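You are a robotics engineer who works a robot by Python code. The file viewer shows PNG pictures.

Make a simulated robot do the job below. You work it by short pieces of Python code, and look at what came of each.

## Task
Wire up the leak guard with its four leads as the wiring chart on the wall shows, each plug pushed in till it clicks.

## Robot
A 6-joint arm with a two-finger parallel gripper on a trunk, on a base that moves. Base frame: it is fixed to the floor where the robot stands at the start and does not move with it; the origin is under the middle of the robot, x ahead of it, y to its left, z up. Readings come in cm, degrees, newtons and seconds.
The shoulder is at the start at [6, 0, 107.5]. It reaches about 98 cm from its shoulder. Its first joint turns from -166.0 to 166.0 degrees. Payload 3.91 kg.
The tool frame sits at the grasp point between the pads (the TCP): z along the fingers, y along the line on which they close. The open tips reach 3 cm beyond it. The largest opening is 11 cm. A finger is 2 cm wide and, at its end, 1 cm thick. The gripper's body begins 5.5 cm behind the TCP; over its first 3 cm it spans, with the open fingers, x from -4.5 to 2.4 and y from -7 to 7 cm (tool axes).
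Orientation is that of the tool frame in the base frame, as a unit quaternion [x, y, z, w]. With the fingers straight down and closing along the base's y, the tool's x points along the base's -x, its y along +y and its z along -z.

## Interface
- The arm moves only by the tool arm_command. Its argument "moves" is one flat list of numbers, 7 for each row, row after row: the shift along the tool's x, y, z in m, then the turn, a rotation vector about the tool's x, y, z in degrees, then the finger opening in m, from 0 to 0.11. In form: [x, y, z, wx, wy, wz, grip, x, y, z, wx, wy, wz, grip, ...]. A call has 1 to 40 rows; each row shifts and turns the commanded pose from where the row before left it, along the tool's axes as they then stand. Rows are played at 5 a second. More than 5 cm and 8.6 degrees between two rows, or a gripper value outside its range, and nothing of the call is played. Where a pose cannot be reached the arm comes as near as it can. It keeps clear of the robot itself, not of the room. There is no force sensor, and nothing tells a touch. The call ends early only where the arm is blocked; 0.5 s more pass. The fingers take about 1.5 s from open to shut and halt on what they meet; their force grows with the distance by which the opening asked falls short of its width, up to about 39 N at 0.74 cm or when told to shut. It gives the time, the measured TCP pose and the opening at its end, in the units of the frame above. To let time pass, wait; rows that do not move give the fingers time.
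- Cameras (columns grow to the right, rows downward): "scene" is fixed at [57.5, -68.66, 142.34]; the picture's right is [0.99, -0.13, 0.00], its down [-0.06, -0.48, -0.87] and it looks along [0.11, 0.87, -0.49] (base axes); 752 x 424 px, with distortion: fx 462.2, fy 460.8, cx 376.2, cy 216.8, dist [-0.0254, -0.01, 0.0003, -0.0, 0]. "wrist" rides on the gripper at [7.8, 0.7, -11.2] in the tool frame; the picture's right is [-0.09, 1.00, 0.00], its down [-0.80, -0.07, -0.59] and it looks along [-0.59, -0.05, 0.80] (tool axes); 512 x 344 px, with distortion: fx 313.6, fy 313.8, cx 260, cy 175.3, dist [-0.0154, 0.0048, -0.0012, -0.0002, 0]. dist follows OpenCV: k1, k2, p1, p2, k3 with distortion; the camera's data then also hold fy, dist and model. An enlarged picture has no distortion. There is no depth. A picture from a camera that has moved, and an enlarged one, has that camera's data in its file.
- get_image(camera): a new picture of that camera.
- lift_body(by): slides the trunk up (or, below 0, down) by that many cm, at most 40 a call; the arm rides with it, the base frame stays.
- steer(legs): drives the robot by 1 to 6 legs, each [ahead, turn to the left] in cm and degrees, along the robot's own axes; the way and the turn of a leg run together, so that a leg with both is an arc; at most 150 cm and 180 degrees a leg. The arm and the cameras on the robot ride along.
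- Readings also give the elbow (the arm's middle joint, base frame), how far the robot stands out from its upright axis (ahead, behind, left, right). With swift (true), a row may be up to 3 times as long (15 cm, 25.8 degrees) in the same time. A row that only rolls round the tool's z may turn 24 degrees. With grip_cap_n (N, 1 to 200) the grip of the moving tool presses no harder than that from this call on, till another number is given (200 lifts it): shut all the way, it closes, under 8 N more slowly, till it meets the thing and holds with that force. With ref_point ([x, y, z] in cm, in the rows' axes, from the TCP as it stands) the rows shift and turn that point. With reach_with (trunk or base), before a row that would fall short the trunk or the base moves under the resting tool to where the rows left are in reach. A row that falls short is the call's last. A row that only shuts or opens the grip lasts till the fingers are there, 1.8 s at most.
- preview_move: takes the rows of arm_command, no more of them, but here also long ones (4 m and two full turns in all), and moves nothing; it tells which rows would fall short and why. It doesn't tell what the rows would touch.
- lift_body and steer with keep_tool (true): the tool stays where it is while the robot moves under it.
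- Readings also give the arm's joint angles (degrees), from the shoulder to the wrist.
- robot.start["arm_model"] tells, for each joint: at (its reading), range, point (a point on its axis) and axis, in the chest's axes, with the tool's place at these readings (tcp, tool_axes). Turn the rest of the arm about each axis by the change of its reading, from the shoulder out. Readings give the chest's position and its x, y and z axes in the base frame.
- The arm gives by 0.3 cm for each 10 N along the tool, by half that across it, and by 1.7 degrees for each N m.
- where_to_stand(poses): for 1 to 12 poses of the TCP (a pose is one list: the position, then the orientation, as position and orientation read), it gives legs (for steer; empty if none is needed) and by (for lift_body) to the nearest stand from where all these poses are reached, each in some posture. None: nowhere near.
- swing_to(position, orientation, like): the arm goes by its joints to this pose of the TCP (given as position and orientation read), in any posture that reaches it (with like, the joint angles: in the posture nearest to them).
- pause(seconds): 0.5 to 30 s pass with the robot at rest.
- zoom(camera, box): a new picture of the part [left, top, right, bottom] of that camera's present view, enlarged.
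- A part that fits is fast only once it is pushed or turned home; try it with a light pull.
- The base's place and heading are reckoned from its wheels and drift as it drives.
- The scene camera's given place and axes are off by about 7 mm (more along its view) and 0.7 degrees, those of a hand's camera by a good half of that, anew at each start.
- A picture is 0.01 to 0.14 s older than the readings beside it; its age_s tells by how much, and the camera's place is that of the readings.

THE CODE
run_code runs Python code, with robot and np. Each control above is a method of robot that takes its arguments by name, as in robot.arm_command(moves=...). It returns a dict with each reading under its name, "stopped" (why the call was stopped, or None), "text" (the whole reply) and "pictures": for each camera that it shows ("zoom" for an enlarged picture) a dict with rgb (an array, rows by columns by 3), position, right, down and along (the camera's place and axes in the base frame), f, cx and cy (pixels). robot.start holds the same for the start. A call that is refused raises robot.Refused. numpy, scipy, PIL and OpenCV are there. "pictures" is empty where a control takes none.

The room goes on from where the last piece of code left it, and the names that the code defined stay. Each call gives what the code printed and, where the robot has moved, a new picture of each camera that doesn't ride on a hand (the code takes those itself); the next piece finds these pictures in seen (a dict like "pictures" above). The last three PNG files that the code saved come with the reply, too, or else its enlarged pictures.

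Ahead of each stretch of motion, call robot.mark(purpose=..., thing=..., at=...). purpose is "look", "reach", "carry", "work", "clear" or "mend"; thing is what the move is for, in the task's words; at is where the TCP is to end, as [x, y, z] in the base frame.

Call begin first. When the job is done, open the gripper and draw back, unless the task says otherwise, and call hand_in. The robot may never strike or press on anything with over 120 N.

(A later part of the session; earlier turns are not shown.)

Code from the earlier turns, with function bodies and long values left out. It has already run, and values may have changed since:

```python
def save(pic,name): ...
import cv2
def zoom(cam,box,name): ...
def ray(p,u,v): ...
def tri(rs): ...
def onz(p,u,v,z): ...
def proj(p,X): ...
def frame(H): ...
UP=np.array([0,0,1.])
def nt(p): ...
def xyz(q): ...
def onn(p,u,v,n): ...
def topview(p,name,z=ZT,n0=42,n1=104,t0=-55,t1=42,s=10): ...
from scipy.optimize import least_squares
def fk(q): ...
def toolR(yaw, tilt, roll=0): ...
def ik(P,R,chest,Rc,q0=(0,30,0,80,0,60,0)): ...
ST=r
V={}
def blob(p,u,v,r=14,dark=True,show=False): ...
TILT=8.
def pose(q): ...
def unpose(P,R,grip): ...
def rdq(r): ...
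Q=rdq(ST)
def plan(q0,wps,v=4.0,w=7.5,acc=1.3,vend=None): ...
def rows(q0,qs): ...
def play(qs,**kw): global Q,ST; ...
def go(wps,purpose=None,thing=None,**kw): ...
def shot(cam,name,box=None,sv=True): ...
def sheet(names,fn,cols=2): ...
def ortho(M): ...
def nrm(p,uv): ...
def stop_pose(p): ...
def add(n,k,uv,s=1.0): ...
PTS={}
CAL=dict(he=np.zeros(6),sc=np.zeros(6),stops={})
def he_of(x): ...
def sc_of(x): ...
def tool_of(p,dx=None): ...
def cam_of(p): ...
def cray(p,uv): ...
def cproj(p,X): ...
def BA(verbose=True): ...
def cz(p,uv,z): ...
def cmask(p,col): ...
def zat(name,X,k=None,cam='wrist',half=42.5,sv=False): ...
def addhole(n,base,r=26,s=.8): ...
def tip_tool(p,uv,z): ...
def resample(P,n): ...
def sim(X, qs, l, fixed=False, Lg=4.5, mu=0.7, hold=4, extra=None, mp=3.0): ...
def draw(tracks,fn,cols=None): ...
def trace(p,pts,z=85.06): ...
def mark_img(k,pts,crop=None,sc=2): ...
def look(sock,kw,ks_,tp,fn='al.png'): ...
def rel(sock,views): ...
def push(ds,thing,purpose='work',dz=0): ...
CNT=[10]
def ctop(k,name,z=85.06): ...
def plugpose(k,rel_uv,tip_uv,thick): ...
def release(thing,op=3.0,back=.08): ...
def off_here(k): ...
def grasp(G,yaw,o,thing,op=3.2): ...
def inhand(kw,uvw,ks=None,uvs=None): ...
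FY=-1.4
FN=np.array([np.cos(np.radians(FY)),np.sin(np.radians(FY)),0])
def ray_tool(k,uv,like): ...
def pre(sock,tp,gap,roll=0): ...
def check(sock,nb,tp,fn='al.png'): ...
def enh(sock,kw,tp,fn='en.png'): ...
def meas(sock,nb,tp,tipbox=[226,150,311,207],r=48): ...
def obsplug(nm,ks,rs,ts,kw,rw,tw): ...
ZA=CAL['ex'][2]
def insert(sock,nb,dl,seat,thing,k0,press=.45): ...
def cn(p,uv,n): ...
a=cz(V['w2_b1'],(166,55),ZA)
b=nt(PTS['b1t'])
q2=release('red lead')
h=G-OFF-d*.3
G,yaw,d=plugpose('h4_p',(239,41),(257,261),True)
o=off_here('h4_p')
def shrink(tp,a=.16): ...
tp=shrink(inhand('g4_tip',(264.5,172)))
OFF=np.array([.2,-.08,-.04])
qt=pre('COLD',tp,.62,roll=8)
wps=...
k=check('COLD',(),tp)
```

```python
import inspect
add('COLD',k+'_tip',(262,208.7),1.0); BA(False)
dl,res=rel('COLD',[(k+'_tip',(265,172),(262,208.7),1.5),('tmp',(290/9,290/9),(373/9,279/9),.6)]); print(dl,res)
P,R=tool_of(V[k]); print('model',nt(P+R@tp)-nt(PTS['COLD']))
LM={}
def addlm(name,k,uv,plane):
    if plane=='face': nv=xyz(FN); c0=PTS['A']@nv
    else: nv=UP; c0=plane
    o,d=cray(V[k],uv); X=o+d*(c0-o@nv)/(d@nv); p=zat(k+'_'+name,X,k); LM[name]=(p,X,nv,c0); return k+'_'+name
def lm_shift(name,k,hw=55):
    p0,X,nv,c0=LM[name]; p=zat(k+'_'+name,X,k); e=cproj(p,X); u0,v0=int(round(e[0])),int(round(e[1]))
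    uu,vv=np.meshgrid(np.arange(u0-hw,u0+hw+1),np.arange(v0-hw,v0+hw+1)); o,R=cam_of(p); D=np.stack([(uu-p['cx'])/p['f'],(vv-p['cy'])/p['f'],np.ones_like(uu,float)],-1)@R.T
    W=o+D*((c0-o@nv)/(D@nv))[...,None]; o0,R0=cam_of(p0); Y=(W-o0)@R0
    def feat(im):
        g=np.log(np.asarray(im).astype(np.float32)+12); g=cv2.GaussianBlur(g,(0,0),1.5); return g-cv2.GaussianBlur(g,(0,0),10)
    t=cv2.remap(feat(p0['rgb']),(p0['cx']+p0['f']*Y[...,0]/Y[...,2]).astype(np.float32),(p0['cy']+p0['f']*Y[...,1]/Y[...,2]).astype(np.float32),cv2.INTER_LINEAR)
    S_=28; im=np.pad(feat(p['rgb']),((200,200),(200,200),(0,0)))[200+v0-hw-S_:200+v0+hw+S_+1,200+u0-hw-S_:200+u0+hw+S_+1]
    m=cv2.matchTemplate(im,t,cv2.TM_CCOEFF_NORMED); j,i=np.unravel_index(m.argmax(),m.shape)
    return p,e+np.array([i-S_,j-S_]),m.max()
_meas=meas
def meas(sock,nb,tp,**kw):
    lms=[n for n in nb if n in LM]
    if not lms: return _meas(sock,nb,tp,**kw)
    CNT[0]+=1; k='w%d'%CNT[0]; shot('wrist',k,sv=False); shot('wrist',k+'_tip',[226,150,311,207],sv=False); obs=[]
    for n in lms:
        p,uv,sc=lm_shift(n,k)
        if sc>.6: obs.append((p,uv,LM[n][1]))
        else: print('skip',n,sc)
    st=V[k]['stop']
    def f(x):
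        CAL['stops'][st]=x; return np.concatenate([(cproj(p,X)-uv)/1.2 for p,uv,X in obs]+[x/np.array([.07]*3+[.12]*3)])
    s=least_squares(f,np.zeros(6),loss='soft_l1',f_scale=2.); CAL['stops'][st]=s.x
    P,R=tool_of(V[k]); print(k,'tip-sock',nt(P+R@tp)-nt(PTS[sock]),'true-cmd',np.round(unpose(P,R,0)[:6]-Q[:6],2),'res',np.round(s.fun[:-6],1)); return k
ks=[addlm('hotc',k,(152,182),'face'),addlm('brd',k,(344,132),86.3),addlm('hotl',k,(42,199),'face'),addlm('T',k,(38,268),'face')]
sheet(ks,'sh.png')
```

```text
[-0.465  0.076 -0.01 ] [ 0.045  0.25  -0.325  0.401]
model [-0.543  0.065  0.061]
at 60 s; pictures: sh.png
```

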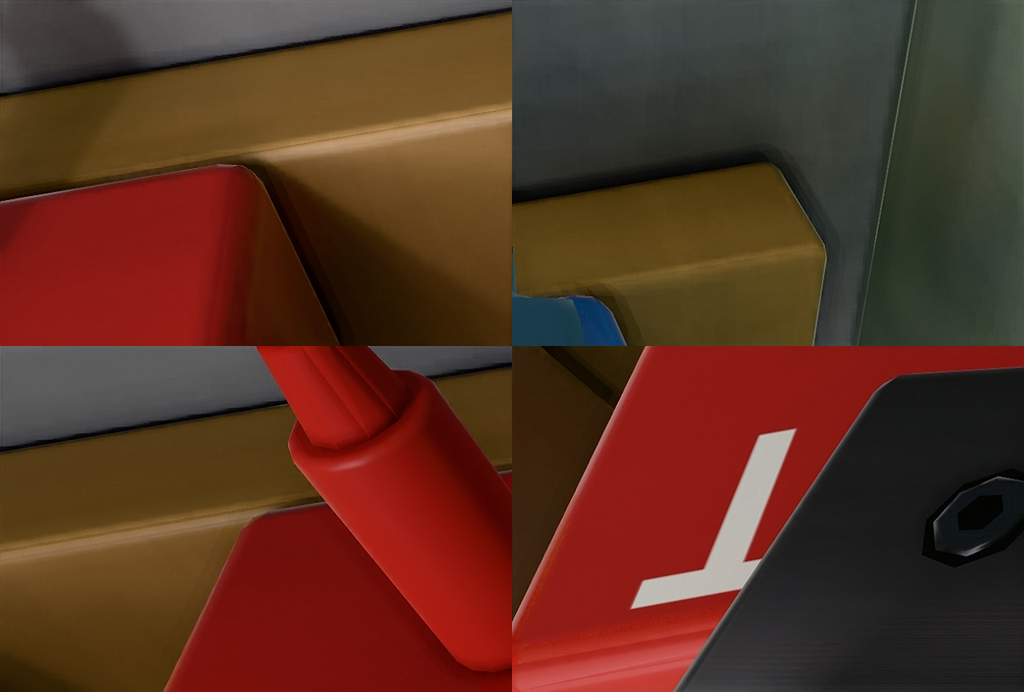

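```python
addlm('brd',k,(344,132),84.9); addlm('T',k,(39,257),'face')
tp2,ks,ok=insert('COLD',('hotc','brd','hotl','T'),np.array([-.49,.073,.01]),.69,'blue lead',k)
sheet([k+'_tip']+[x+'_tip' for x in ks],'sh.png')
shot('scene','sov',[230,140,620,410],sv=False); ctop('sov','top.png'); shot('scene','s_b2',[260,235,385,310])
```

```text
t 60.9 rows 4 cmd [83.33 24.57 89.06 -1.4   8.    8.    0.  ] meas-cmd [ 0.09 -0.11  0.06 -0.   -0.33 -0.03] gap 1.03 stopped None
w111 tip-sock [ 0.08  -0.007 -0.002] true-cmd [ 0.1  -0.03  0.01 -0.04 -0.28  0.04] res [ 0.1 -0.7  0.1  0.3 -0.2  0.1  0.   0.2]
t 61.7 rows 3 cmd [84.22 24.55 89.06 -1.4   8.    8.    0.  ] meas-cmd [-0.2  -0.1  -0.07  0.24 -0.52  0.11] gap 1.03 stopped None
w112 tip-sock [ 0.707 -0.027 -0.026] true-cmd [-0.16 -0.03 -0.   -0.   -0.48  0.05] res [ 1.  -0.7 -0.1  0.4 -0.5 -0.  -0.2  0.3]
depth 0.7074086403030342 give 0.4337863504508306
t 62.3 rows 2 cmd [83.66 24.56 89.06 -1.4   8.    8.    0.  ] meas-cmd [ 0.35 -0.11 -0.09  0.18  0.08  0.25] gap 1.03 stopped None
w113 tip-sock [ 0.7   -0.029 -0.012] true-cmd [ 0.39 -0.04 -0.01  0.03  0.1   0.2 ] res [ 0.5 -0.6 -0.2  0.5 -0.3 -0.4  0.1  0.7]
at 62 s; pictures: scene, sh.png, top.png, s_b2.png
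```

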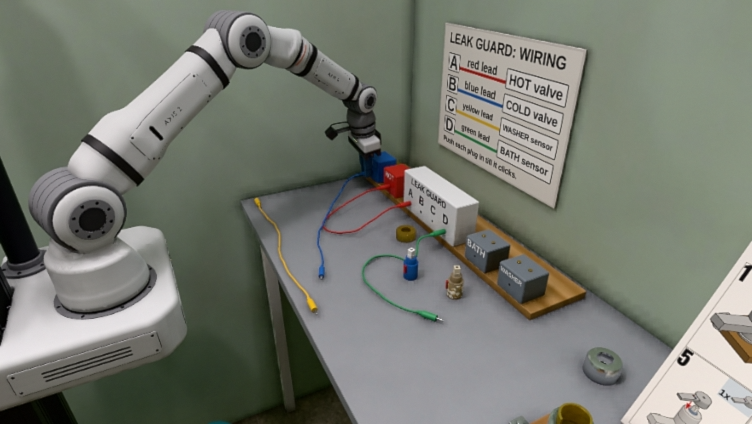

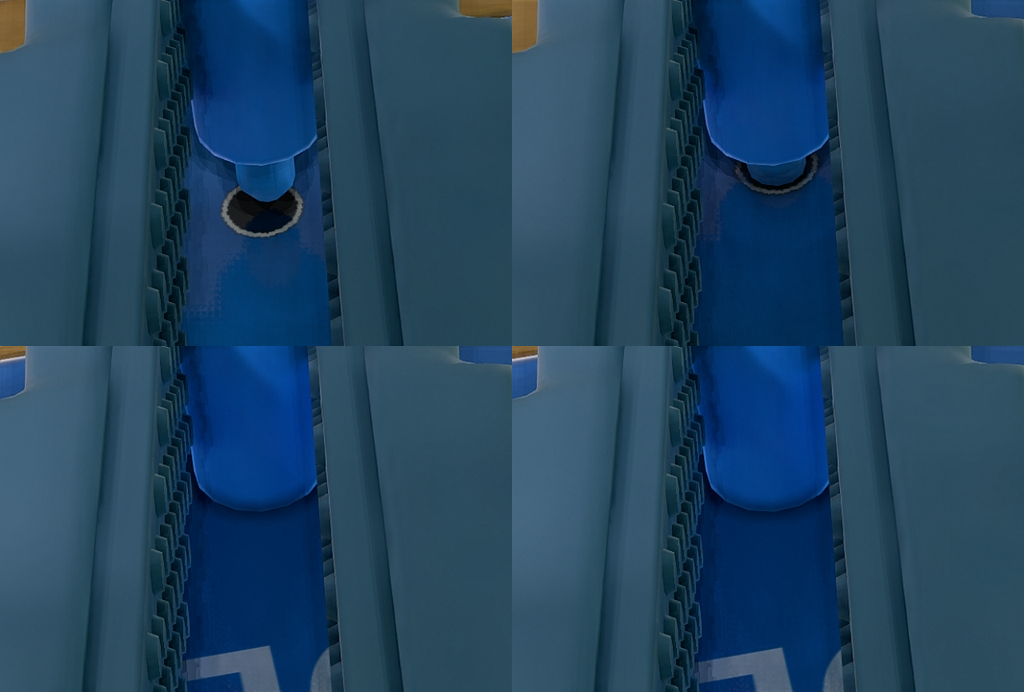

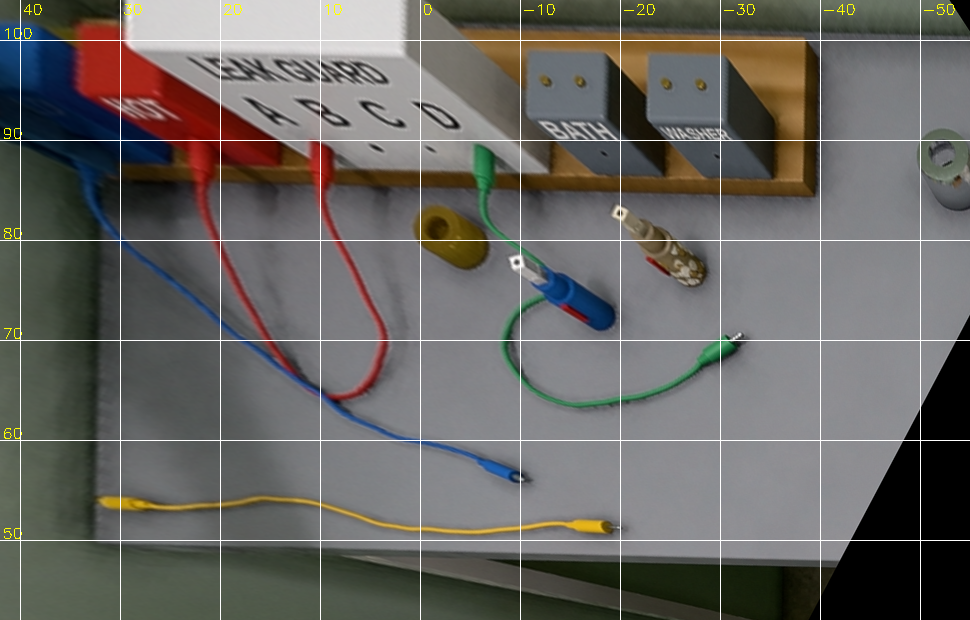

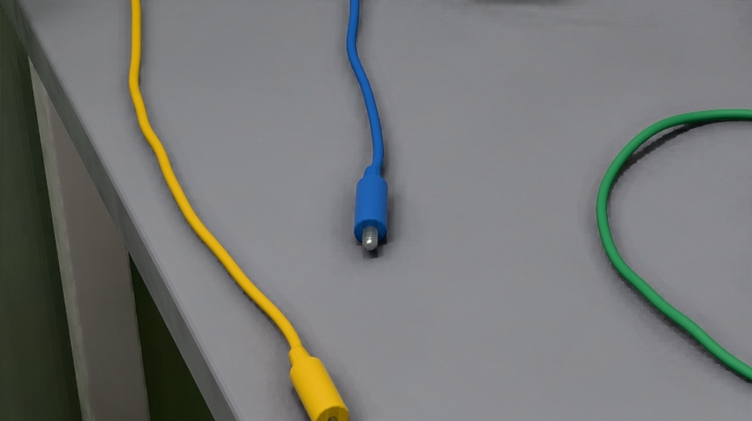

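```python
G,yaw,d=plugpose('s_b2',(373,172),(370,243),True)
q2=release('blue lead'); q2[1]-=.4
OFF=np.array([.17,-.04,-.02])
h=G-OFF-d*.3; h[2]=89.3
wps=[np.r_[q2[:3],FY,TILT,8,3.0],[76,17,97,-25,TILT,4,3.3],[64,1,97,-75,TILT,0,3.6],np.r_[h[:2]+[1,1.5],92.5,yaw+8,TILT,0,3.6],np.r_[h,yaw,TILT,0,3.6]]
pv=robot.preview_move(moves=rows(Q,plan(Q,wps,v=3.8,acc=1.2))); print(pv['text'])
print(ik(*pose(wps[-1]),np.array(ST['chest position']),np.array(ST['chest axes']).T))
assert 'every row is in reach' in pv['text']
go(wps,'reach','blue lead',v=3.8,acc=1.2)
shot('wrist','h5'); shot('wrist','h5_p',[205,65,335,165])
```

```text
len 4.439515907097135 G [56.842 -8.695 85.504] yaw -113.30544172901145
t 63.1 rows 1 cmd [83.66 24.56 89.06 -1.4   8.    8.    3.  ] meas-cmd [ 0.28 -0.04 -0.12  0.18  0.18  0.12] gap 3.05 stopped None
every row is in reach
(array([  3.325,  22.518, 129.427, -14.44 ,  31.62 , 122.536]), np.float64(4.374154372044359e-10))
t 67.6 rows 20 cmd [  56.79   -8.38   89.3  -113.31    8.      0.      3.6 ] meas-cmd [ 0.09  0.02  0.07 -0.34 -0.04 -0.04] gap 3.56 stopped None
at 68 s; pictures: scene, h5.png, h5_p.png
```

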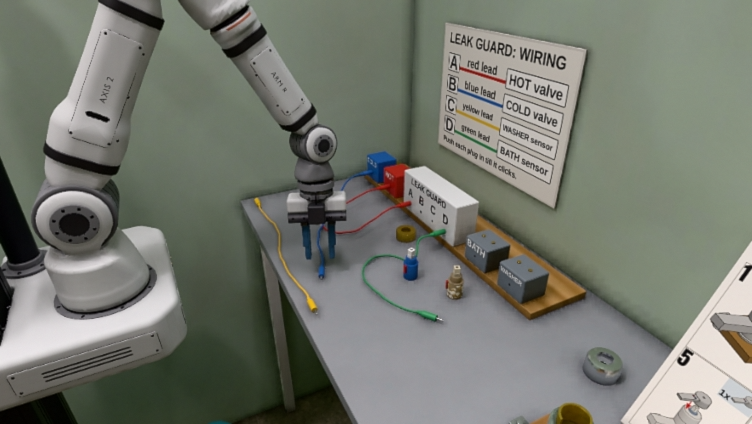

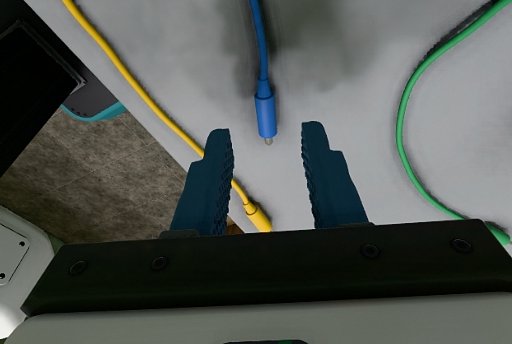

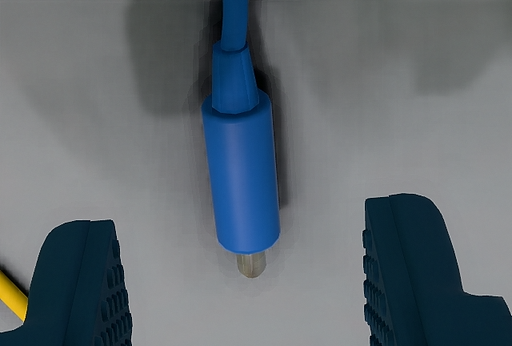

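```python
G,yaw,d=plugpose('h5_p',(231.5,49),(251.5,263.5),True); o=off_here('h5_p')
grasp(G-d*.08,yaw,o,'blue lead',op=3.0)
shot('wrist','g5',sv=False); shot('wrist','g5_p',[200,100,350,220],sv=False); shot('wrist','g5_tip',[226,150,311,207],sv=False); shot('scene','sg5',[260,235,385,310]); sheet(['g5_p','g5_tip'],'sh.png')
```

```text
len 4.463178928415499 G [56.769 -8.713 85.504] yaw -113.71766267107826
off [ 0.14  0.06  0.05 -0.33  0.01 -0.01]
t 69.5 rows 6 cmd [  56.65   -8.65   85.52 -113.55    8.      0.      0.  ] meas-cmd [ 0.19 -0.1   0.1  -0.18 -0.12 -0.11] gap 1.04 stopped None
at 70 s; pictures: scene, sg5.png, sh.png
```

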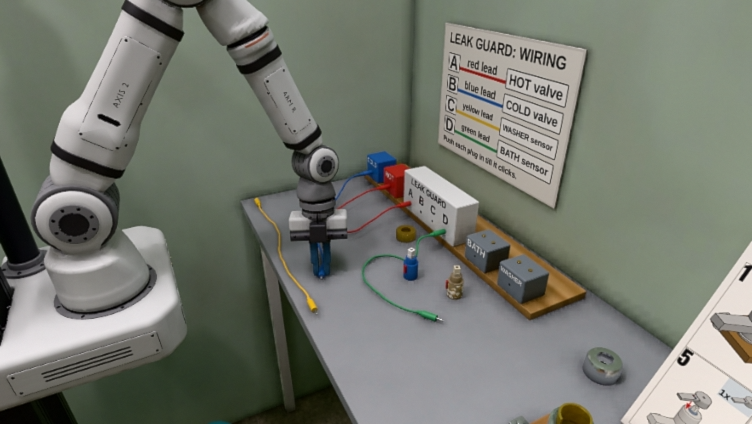

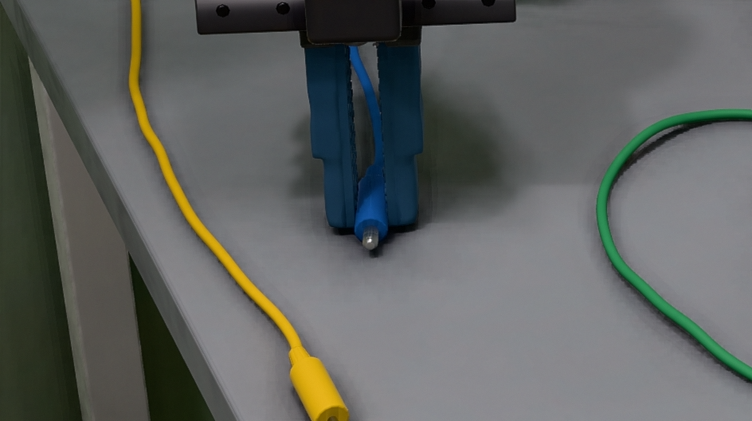

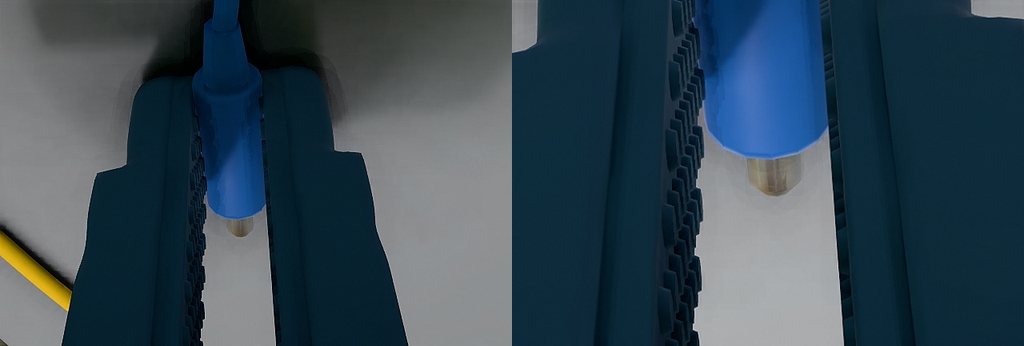

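```python
tp=inhand('g5_tip',(262.5,167),'sg5',(370.5,242)); tp=shrink(tp,.08); print(tp)
OFF=np.array([.2,-.08,0])
qt=pre('B',tp,.62); print(qt)
wps=[np.r_[Q[:2]+[.7,.5],88.5,Q[3]+6,TILT,0,0],[64,-5.5,93,-65,TILT,0,0],[74,-3.3,93,-14,TILT,0,0],qt+[-1.8,-.1,.7,0,0,0,0],qt]
go(wps,'carry','blue lead',v=3.3,acc=1.0,vend=.35)
k=check('B',('C',),tp); enh('B',k,tp)
```

```text
by table [-2.31  -0.02   2.947]
by scene [-2.285 -0.029  2.912] [0.01, 0.01]
[-2.249 -0.022  2.866]
[81.911 -1.853 89.093 -1.4    8.     0.     0.   ]
t 74.4 rows 23 cmd [81.91 -1.85 89.09 -1.4   8.    0.    0.  ] meas-cmd [ 0.1   0.07 -0.01  0.02 -0.19  0.15] gap 1.04 stopped None
w114 tip-sock [-0.681  0.105  0.018] true-cmd [ 0.14  0.02  0.01 -0.09 -0.13  0.12]
tip - socket [-0.681  0.105  0.018]
wrist tip [261.92  167.112] hole [257.982 216.731] scene tip [359.959 212.78 ] hole [375.737 210.486]
(171, 77, 3) (320, 165, 6)
tip-sock [-0.681  0.105  0.018] px/cm 221.6464152043004 [228.633 299.023] [370.629 278.371]
at 74 s; pictures: scene, al.png, w114.png, en.png
```

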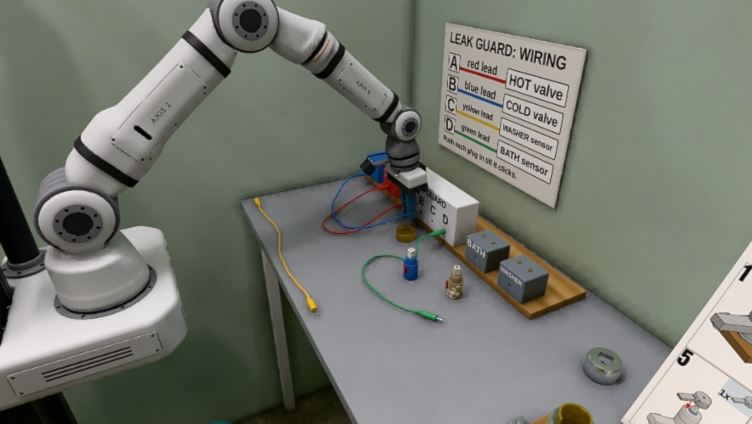

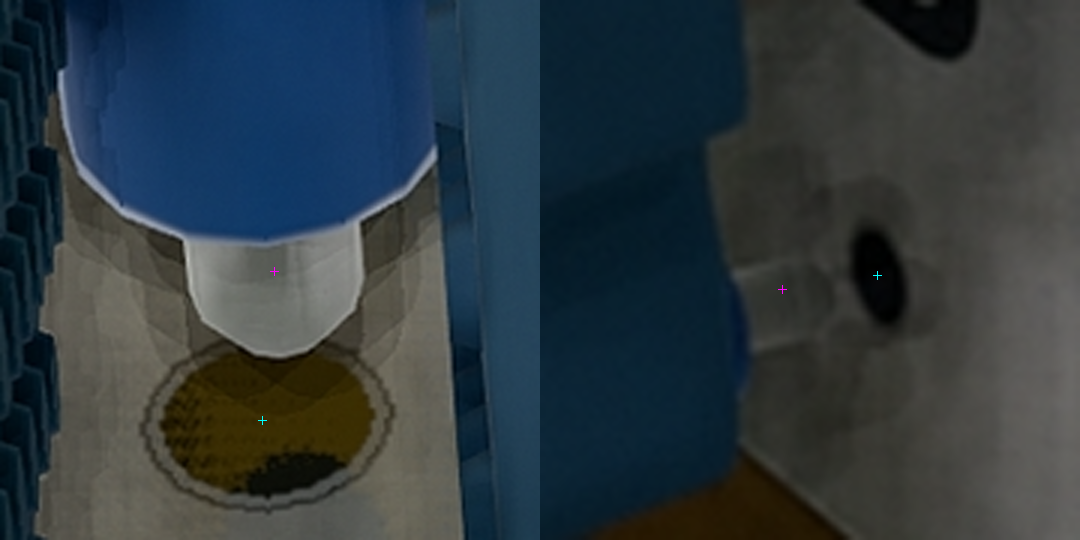

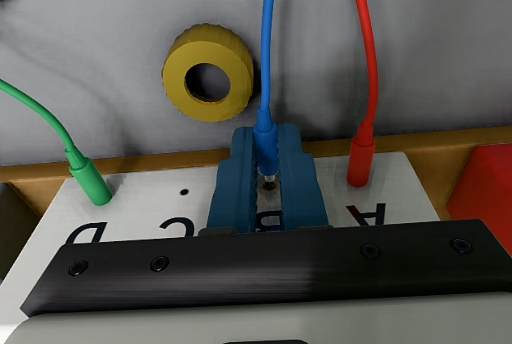

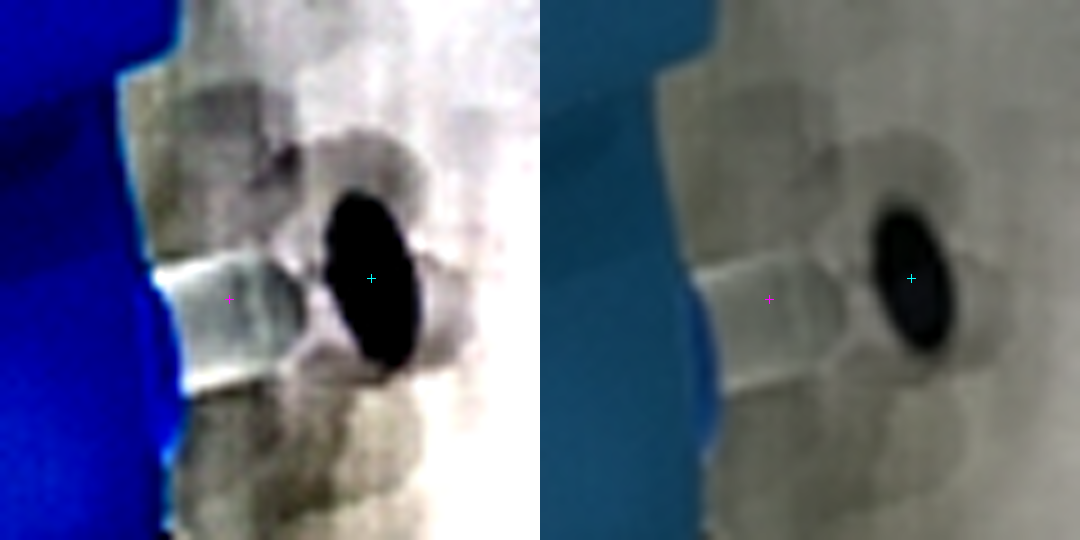

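```python
add('B',k+'_tip',(260,218),1.0); BA(False)
dl,res=rel('B',[(k+'_tip',(262.3,166.7),(260,218),1.5),('tmp',(245/9,313/9),(372/9,280/9),.6)]); print(dl,res)
P,R=tool_of(V[k]); md=nt(P+R@tp)-nt(PTS['B']); print('model',md)
addlm('gl',k,(68,180),'face'); addlm('gr',k,(402,154),'face'); addlm('lC',k,(176,222),'face'); addlm('lA',k,(378,211),'face'); addlm('hC',k,cproj(V[k],PTS['C']),'face')
tp2,ks,ok=insert('B',('gl','gr','hC','lA'),.75*dl+.25*md,.69,'blue lead',k)
sheet([k+'_tip']+[x+'_tip' for x in ks],'sh.png')
shot('scene','sov',[230,140,620,410],sv=False); ctop('sov','top.png'); shot('scene','s_g2',[355,255,480,335])
```

```text
[-0.619  0.086 -0.061] [ 0.022  0.295 -0.32   0.388]
model [-0.659  0.088 -0.015]
t 75.7 rows 4 cmd [82.79 -1.95 89.14 -1.4   8.    0.    0.  ] meas-cmd [-0.04 -0.07  0.04  0.02 -0.31  0.17] gap 1.04 stopped None
w115 tip-sock [ 0.086 -0.01   0.01 ] true-cmd [-0.   -0.01 -0.    0.05 -0.3   0.11] res [-0.6  0.6  0.6 -0.3  0.7 -0.4 -0.7  0.1]
t 76.5 rows 3 cmd [83.68 -1.97 89.14 -1.4   8.    0.    0.  ] meas-cmd [-0.29  0.04 -0.04  0.13 -0.66  0.1 ] gap 1.04 stopped None
w116 tip-sock [ 0.695 -0.026  0.021] true-cmd [-0.28 -0.    0.03  0.01 -0.69  0.06] res [-0.8  0.4  0.8  0.   1.1 -0.3 -1.1 -0. ]
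depth 0.6958353403657009 give 0.4448048669594016
t 77.1 rows 2 cmd [83.12 -1.95 89.14 -1.4   8.    0.    0.  ] meas-cmd [ 0.27  0.03 -0.07 -0.09 -0.08  0.14] gap 1.04 stopped None
w117 tip-sock [ 0.704 -0.023  0.01 ] true-cmd [ 0.29 -0.01 -0.01 -0.05 -0.03  0.04] res [-0.3  0.6  0.7 -0.2  0.4 -0.4 -0.9  0.3]
at 77 s; pictures: scene, sh.png, top.png, s_g2.png
```

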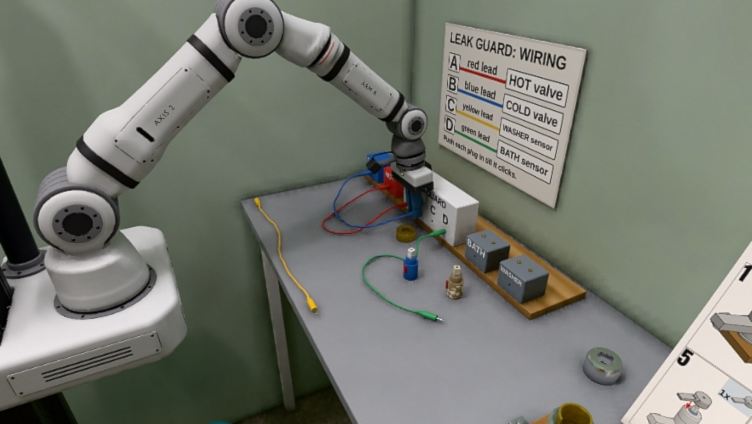

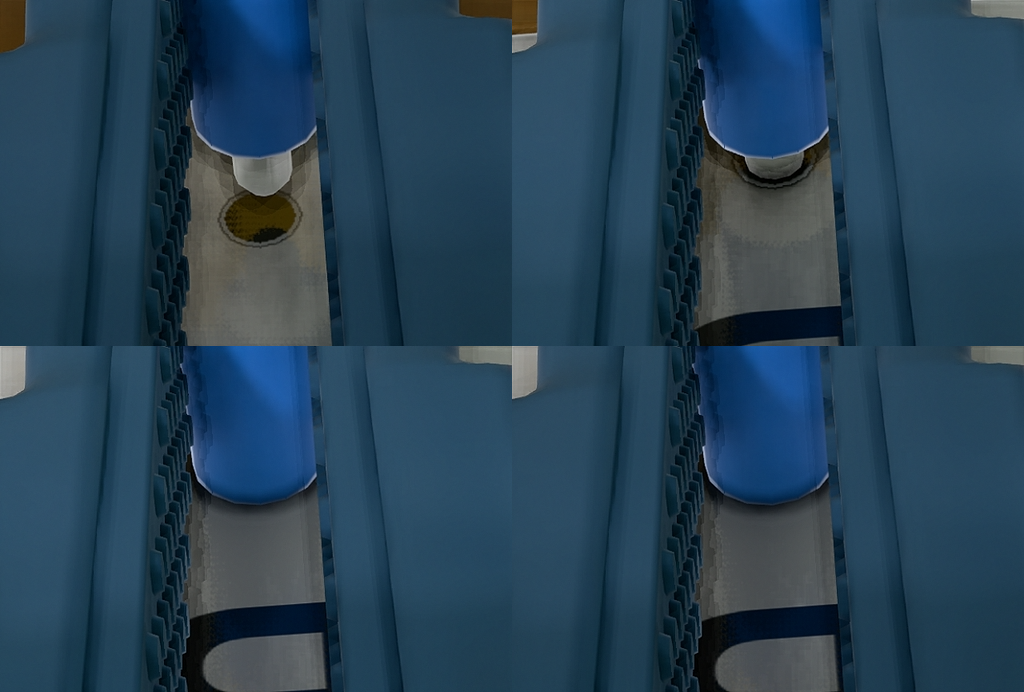

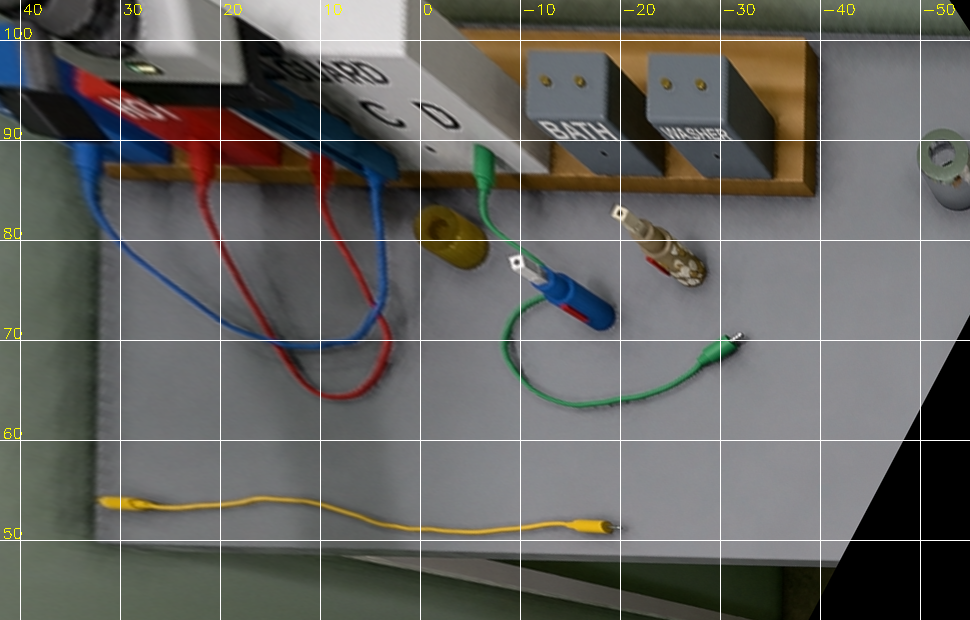

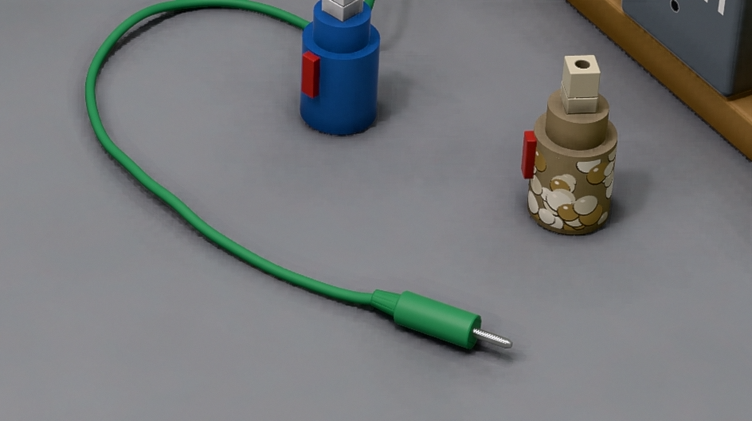

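```python
G,yaw,d=plugpose('s_g2',(373,298),(508,344),False)
o_,d_=cray(V['s_g2'],(582,64)); print('beige top',cz(V['s_g2'],(582,64),91.56),'base',cz(V['s_g2'],(570,213),84.9), 'blue base',cz(V['s_g2'],(339,115),84.9))
q2=release('blue lead')
OFF=np.array([.17,-.04,0])
h=G-OFF-d*.3; h[2]=89.3
wps=[np.r_[q2[:3],FY,TILT,0,3.0],[78,-7,96.5,-10,TILT,0,3.3],[70.5,-22,96.5,-42,TILT,0,3.6],np.r_[h[:2]+[.1,.6],93,yaw+1,TILT,0,3.6],np.r_[h,yaw,TILT,0,3.6]]
go(wps,'reach','green lead',v=3.8,acc=1.2)
shot('wrist','h6'); shot('wrist','h6_p',[205,65,335,165])
```

```text
len 4.995420803374983 G [ 68.7   -30.189  85.504] yaw -55.904019122649785
beige top [ 76.796 -27.182  91.56 ] base [ 76.857 -27.284  84.9  ] blue base [ 72.479 -18.146  84.9  ]
t 78.1 rows 1 cmd [83.12 -1.95 89.14 -1.4   8.    0.    3.  ] meas-cmd [ 0.21 -0.07 -0.09 -0.09  0.15  0.1 ] gap 3.02 stopped None
t 81.3 rows 14 cmd [ 68.36 -29.9   89.3  -55.9    8.     0.     3.6 ] meas-cmd [ 0.17 -0.14 -0.18 -0.39 -0.28  0.03] gap 3.53 stopped None
at 81 s; pictures: scene, h6.png, h6_p.png
```

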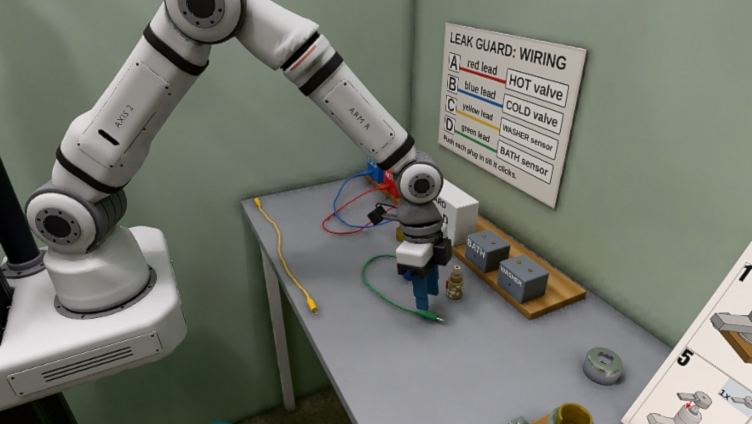

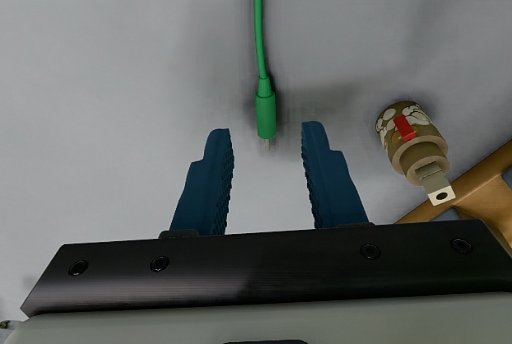

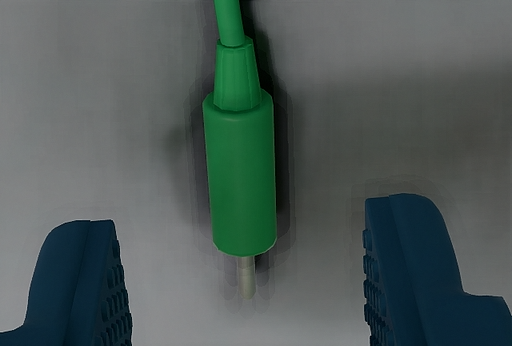

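```python
G,yaw,d=plugpose('h6_p',(234.5,46),(249,291),False); o=off_here('h6_p')
X,e=tri([cray(V['h6'],(442,196)),cray(V['s_g2'],(582,64))]); print('beige top',nt(X),e); BEIGE=X
grasp(G-d*.03,yaw,o,'green lead',op=3.0)
shot('wrist','g6',sv=False); shot('wrist','g6_p',[200,100,350,220],sv=False); shot('wrist','g6_tip',[226,150,311,207],sv=False); shot('scene','sg6',[355,255,480,335]); sheet(['g6_p','g6_tip'],'sh.png')
```

```text
len 5.105580684760641 G [ 68.759 -30.3    85.504] yaw -58.02021266075666
off [ 0.2  -0.11 -0.14 -0.36 -0.35 -0.01]
beige top [ 76.855 -27.112  91.498] [0.0, 0.0]
t 83.2 rows 6 cmd [ 68.56 -30.2   85.52 -57.84   8.     0.     0.  ] meas-cmd [ 0.12 -0.19 -0.03 -0.17 -0.31 -0.11] gap 1.05 stopped None
at 83 s; pictures: scene, sg6.png, sh.png
```

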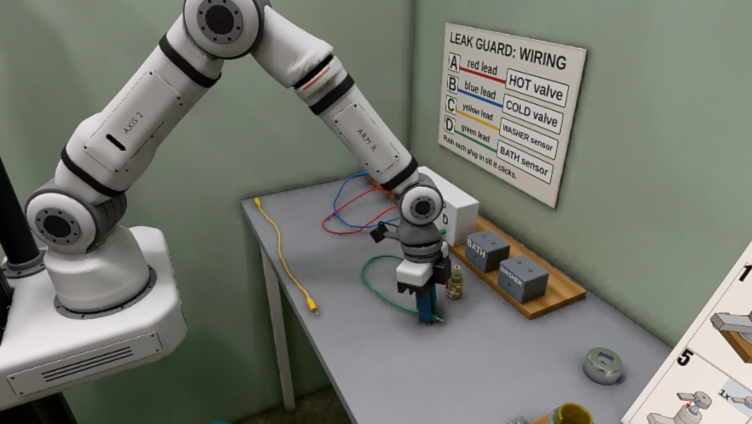

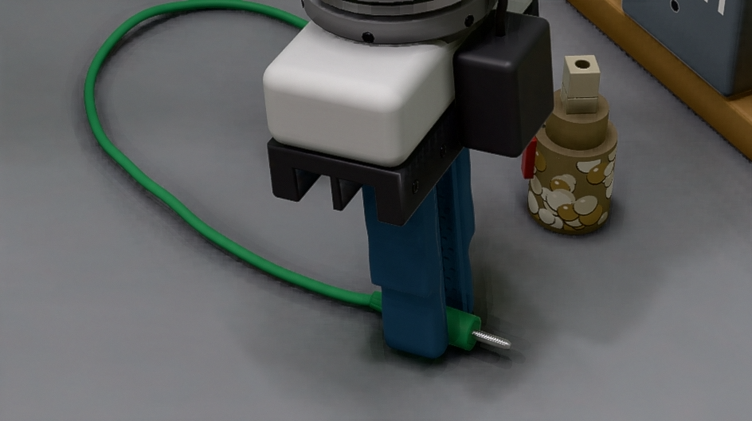

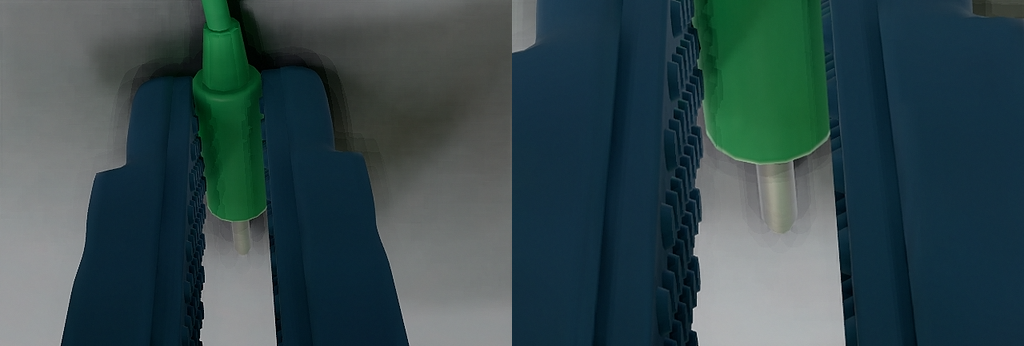

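```python
tp=inhand('g6_tip',(266.5,215),'sg6',(506,345)); tp=shrink(tp,.06); print(tp)
wps=[np.r_[Q[:2]+[.2,.5],89,Q[3]+6,TILT,0,0],[71,-26,93,-25,TILT,0,0],[77.5,-23.3,93.2,-4,TILT,0,0]]
go(wps,'carry','green lead',v=2.8,acc=.9)
shot('wrist','w120'); shot('scene','s120',[340,200,520,330])
```

```text
by table [-2.915 -0.026  2.985]
by scene [-2.829 -0.023  2.877] [0.0, 0.0]
[-2.835 -0.023  2.884]
t 85.8 rows 11 cmd [ 77.5 -23.3  93.2  -4.    8.    0.    0. ] meas-cmd [ 0.18 -0.05 -0.06  0.05 -0.24  0.1 ] gap 1.05 stopped None
at 86 s; pictures: scene, w120.png, s120.png
```

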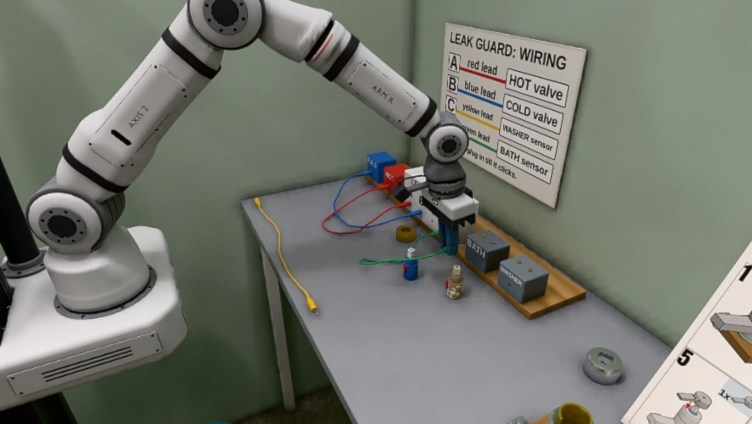

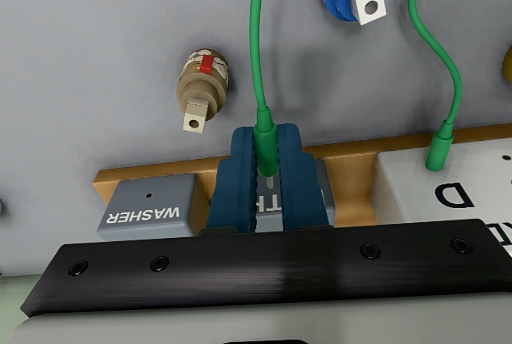

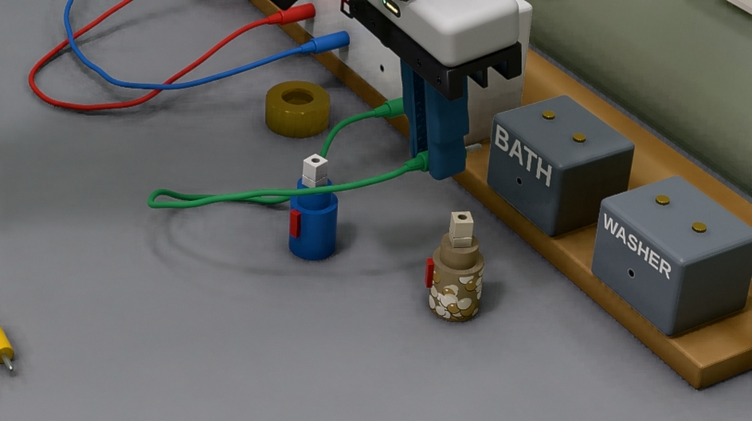

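```python
CNT[0]=125
addhole('WASHER','w120',r=30); addhole('cart','w120',r=46,s=4) if False else None
p=zat('w120_C',PTS['C'],'w120'); e=cproj(p,PTS['C']); uv,a=blob(p,*e,r=24); print(e,uv,a)
if np.linalg.norm(uv-e)<15: add('C','w120_C',uv,1.)
BA(False); print(nt(PTS['WASHER']),nt(PTS['BATH']),CAL['ex'])
OFF=np.array([.17,-.08,-.01])
qt=pre('BATH',tp,.58); print(qt)
go([np.r_[79.9,qt[1]-.1,91.5,-2,TILT,0,0],qt+[-.45,0,.35,0,0,0,0],qt],'carry','green lead',v=2,acc=.7,vend=.35)
k=check('BATH',('WASHER',),tp); enh('BATH',k,tp)
```

```text
WASHER [256.535 172.423] [260.408 173.61 ] 629.0735294117648
[475.148 172.441] [477.51 173.16] 907.6829268292684
[ 84.231 -33.532  89.171] [ 84.477 -23.047  89.181] [ 0.965  0.085 85.498 85.039  2.418 89.187  2.972]
[ 80.889 -22.86   89.035  -1.4     8.      0.      0.   ]
t 87.7 rows 7 cmd [ 80.89 -22.86  89.04  -1.4    8.     0.     0.  ] meas-cmd [ 0.01 -0.06  0.   -0.35  0.11 -0.11] gap 1.05 stopped None
w126 tip-sock [-0.708 -0.009 -0.042] true-cmd [ 0.04 -0.09 -0.06 -0.34  0.06 -0.09]
tip - socket [-0.708 -0.009 -0.042]
wrist tip [266.41  214.909] hole [274.803 267.506] scene tip [357.85  216.211] hole [374.422 209.589]
(176, 124, 3) (319, 164, 6)
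tip-sock [-0.708 -0.009 -0.042] px/cm 255.35964123887751 [218.651 338.899] [367.8   279.305]
at 88 s; pictures: scene, al.png, w126.png, en.png
```

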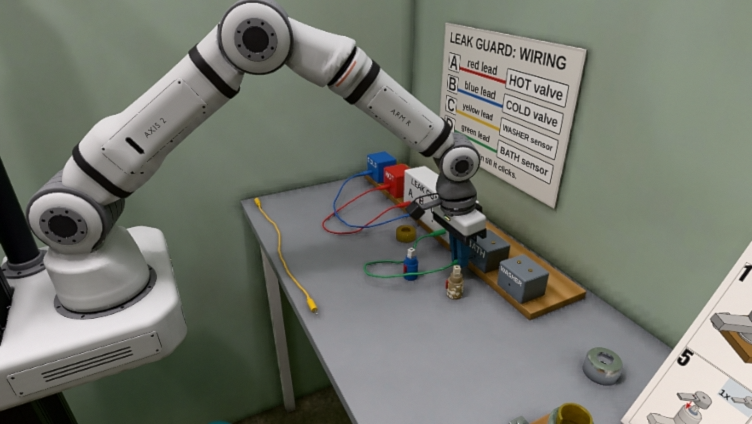

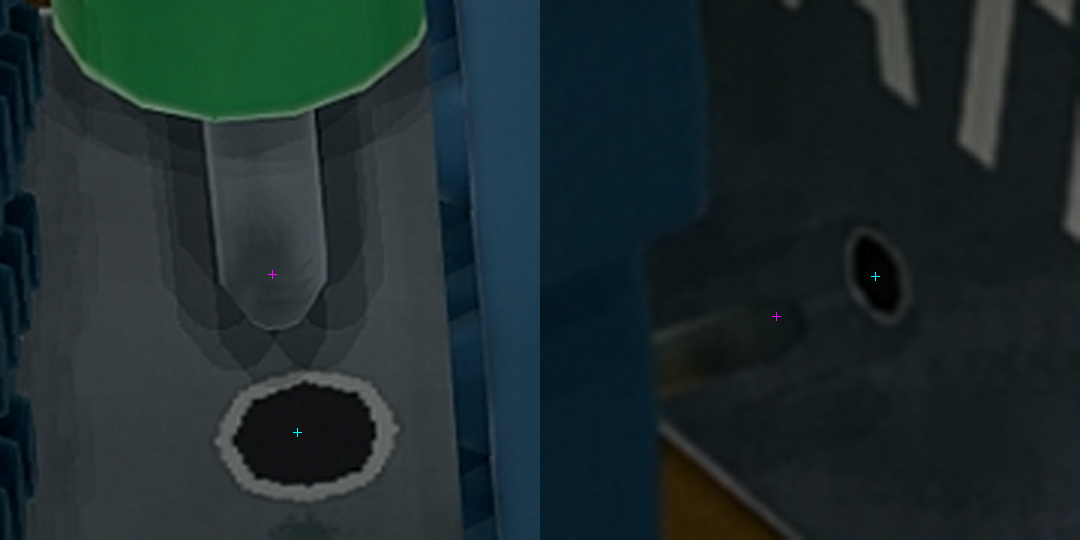

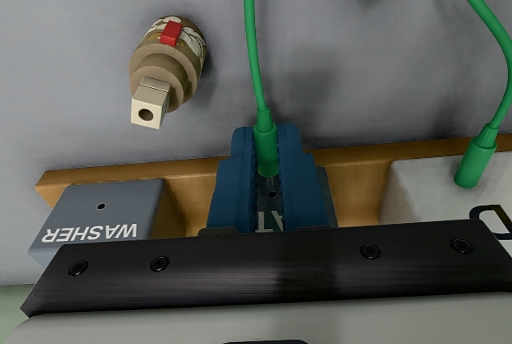

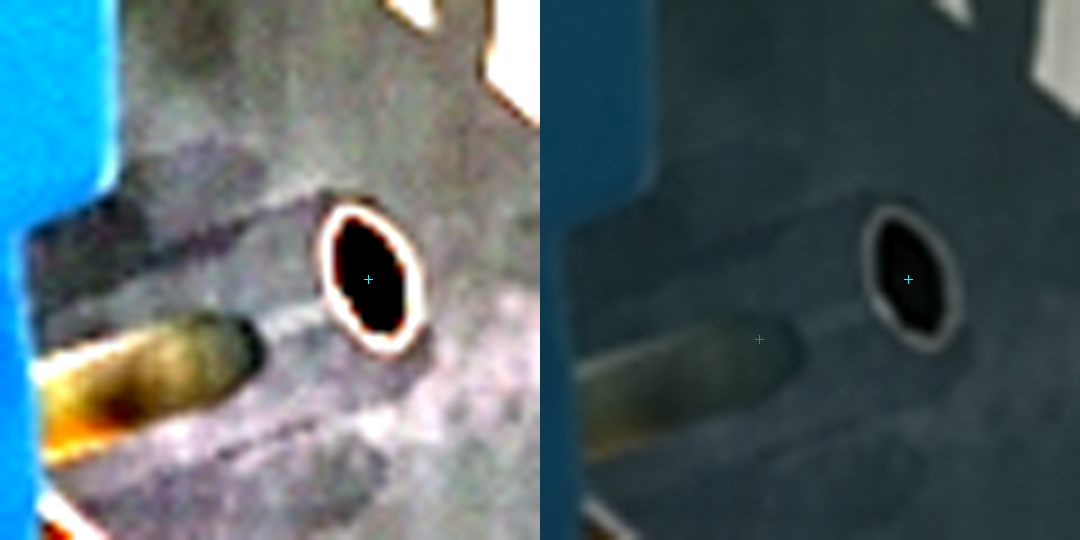

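```python
add('BATH',k+'_tip',(278,269),1.0); BA(False)
dl,res=rel('BATH',[(k+'_tip',(266.7,215.7),(278,269),1.5),('tmp',(220/9,358/9),(371/9,279/9),.6)]); print(dl,res)
P,R=tool_of(V[k]); md=nt(P+R@tp)-nt(PTS['BATH']); print('model',md)
addlm('hW',k,cproj(V[k],PTS['WASHER']),'face'); addlm('wr',k,(162,180),'face'); addlm('gl',k,(393,160),'face'); addlm('lW',k,(75,233),'face')
tp2,ks,ok=insert('BATH',('hW','wr','gl','lW'),.75*dl+.25*md,1.235,'green lead',k)
sheet([k+'_tip']+[x+'_tip' for x in ks],'sh.png')
shot('scene','sov',[230,140,620,410],sv=False); ctop('sov','top.png'); shot('scene','s_y2',[255,265,380,340])
```

```text
[-0.709 -0.039 -0.078] [-0.133 -1.221  1.056 -1.394]
model [-0.701 -0.039 -0.07 ]
t 88.7 rows 4 cmd [ 81.85 -22.83  89.11  -1.4    8.     0.     0.  ] meas-cmd [-0.07 -0.13 -0.03 -0.46 -0.12 -0.06] gap 1.05 stopped None
w127 tip-sock [ 0.226 -0.005 -0.023] true-cmd [ 0.02 -0.1  -0.09 -0.41 -0.1  -0.15] res [ 0.6  0.5 -0.1 -0.8 -0.2 -0.  -0.2  0.3]
t 90.0 rows 4 cmd [ 83.28 -22.86  89.11  -1.4    8.     0.     0.  ] meas-cmd [-0.44 -0.06 -0.11 -0.47 -0.59 -0.11] gap 1.05 stopped None
w128 tip-sock [ 1.214 -0.04  -0.015] true-cmd [-0.43 -0.1  -0.06 -0.43 -0.64 -0.16] res [ 0.1  1.  -0.1 -1.3 -0.   0.1 -0.   0.1]
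depth 1.214676468644274 give 0.4719449968611542
t 90.7 rows 2 cmd [ 82.69 -22.85  89.11  -1.4    8.     0.     0.  ] meas-cmd [ 0.14 -0.09 -0.14 -0.37 -0.04 -0.31] gap 1.05 stopped None
w129 tip-sock [ 1.215 -0.037 -0.009] true-cmd [ 0.17 -0.12 -0.08 -0.39 -0.09 -0.21] res [ 0.8  0.7 -1.  -1.2  0.2  0.2 -0.1  0.1]
at 91 s; pictures: scene, sh.png, top.png, s_y2.png
```

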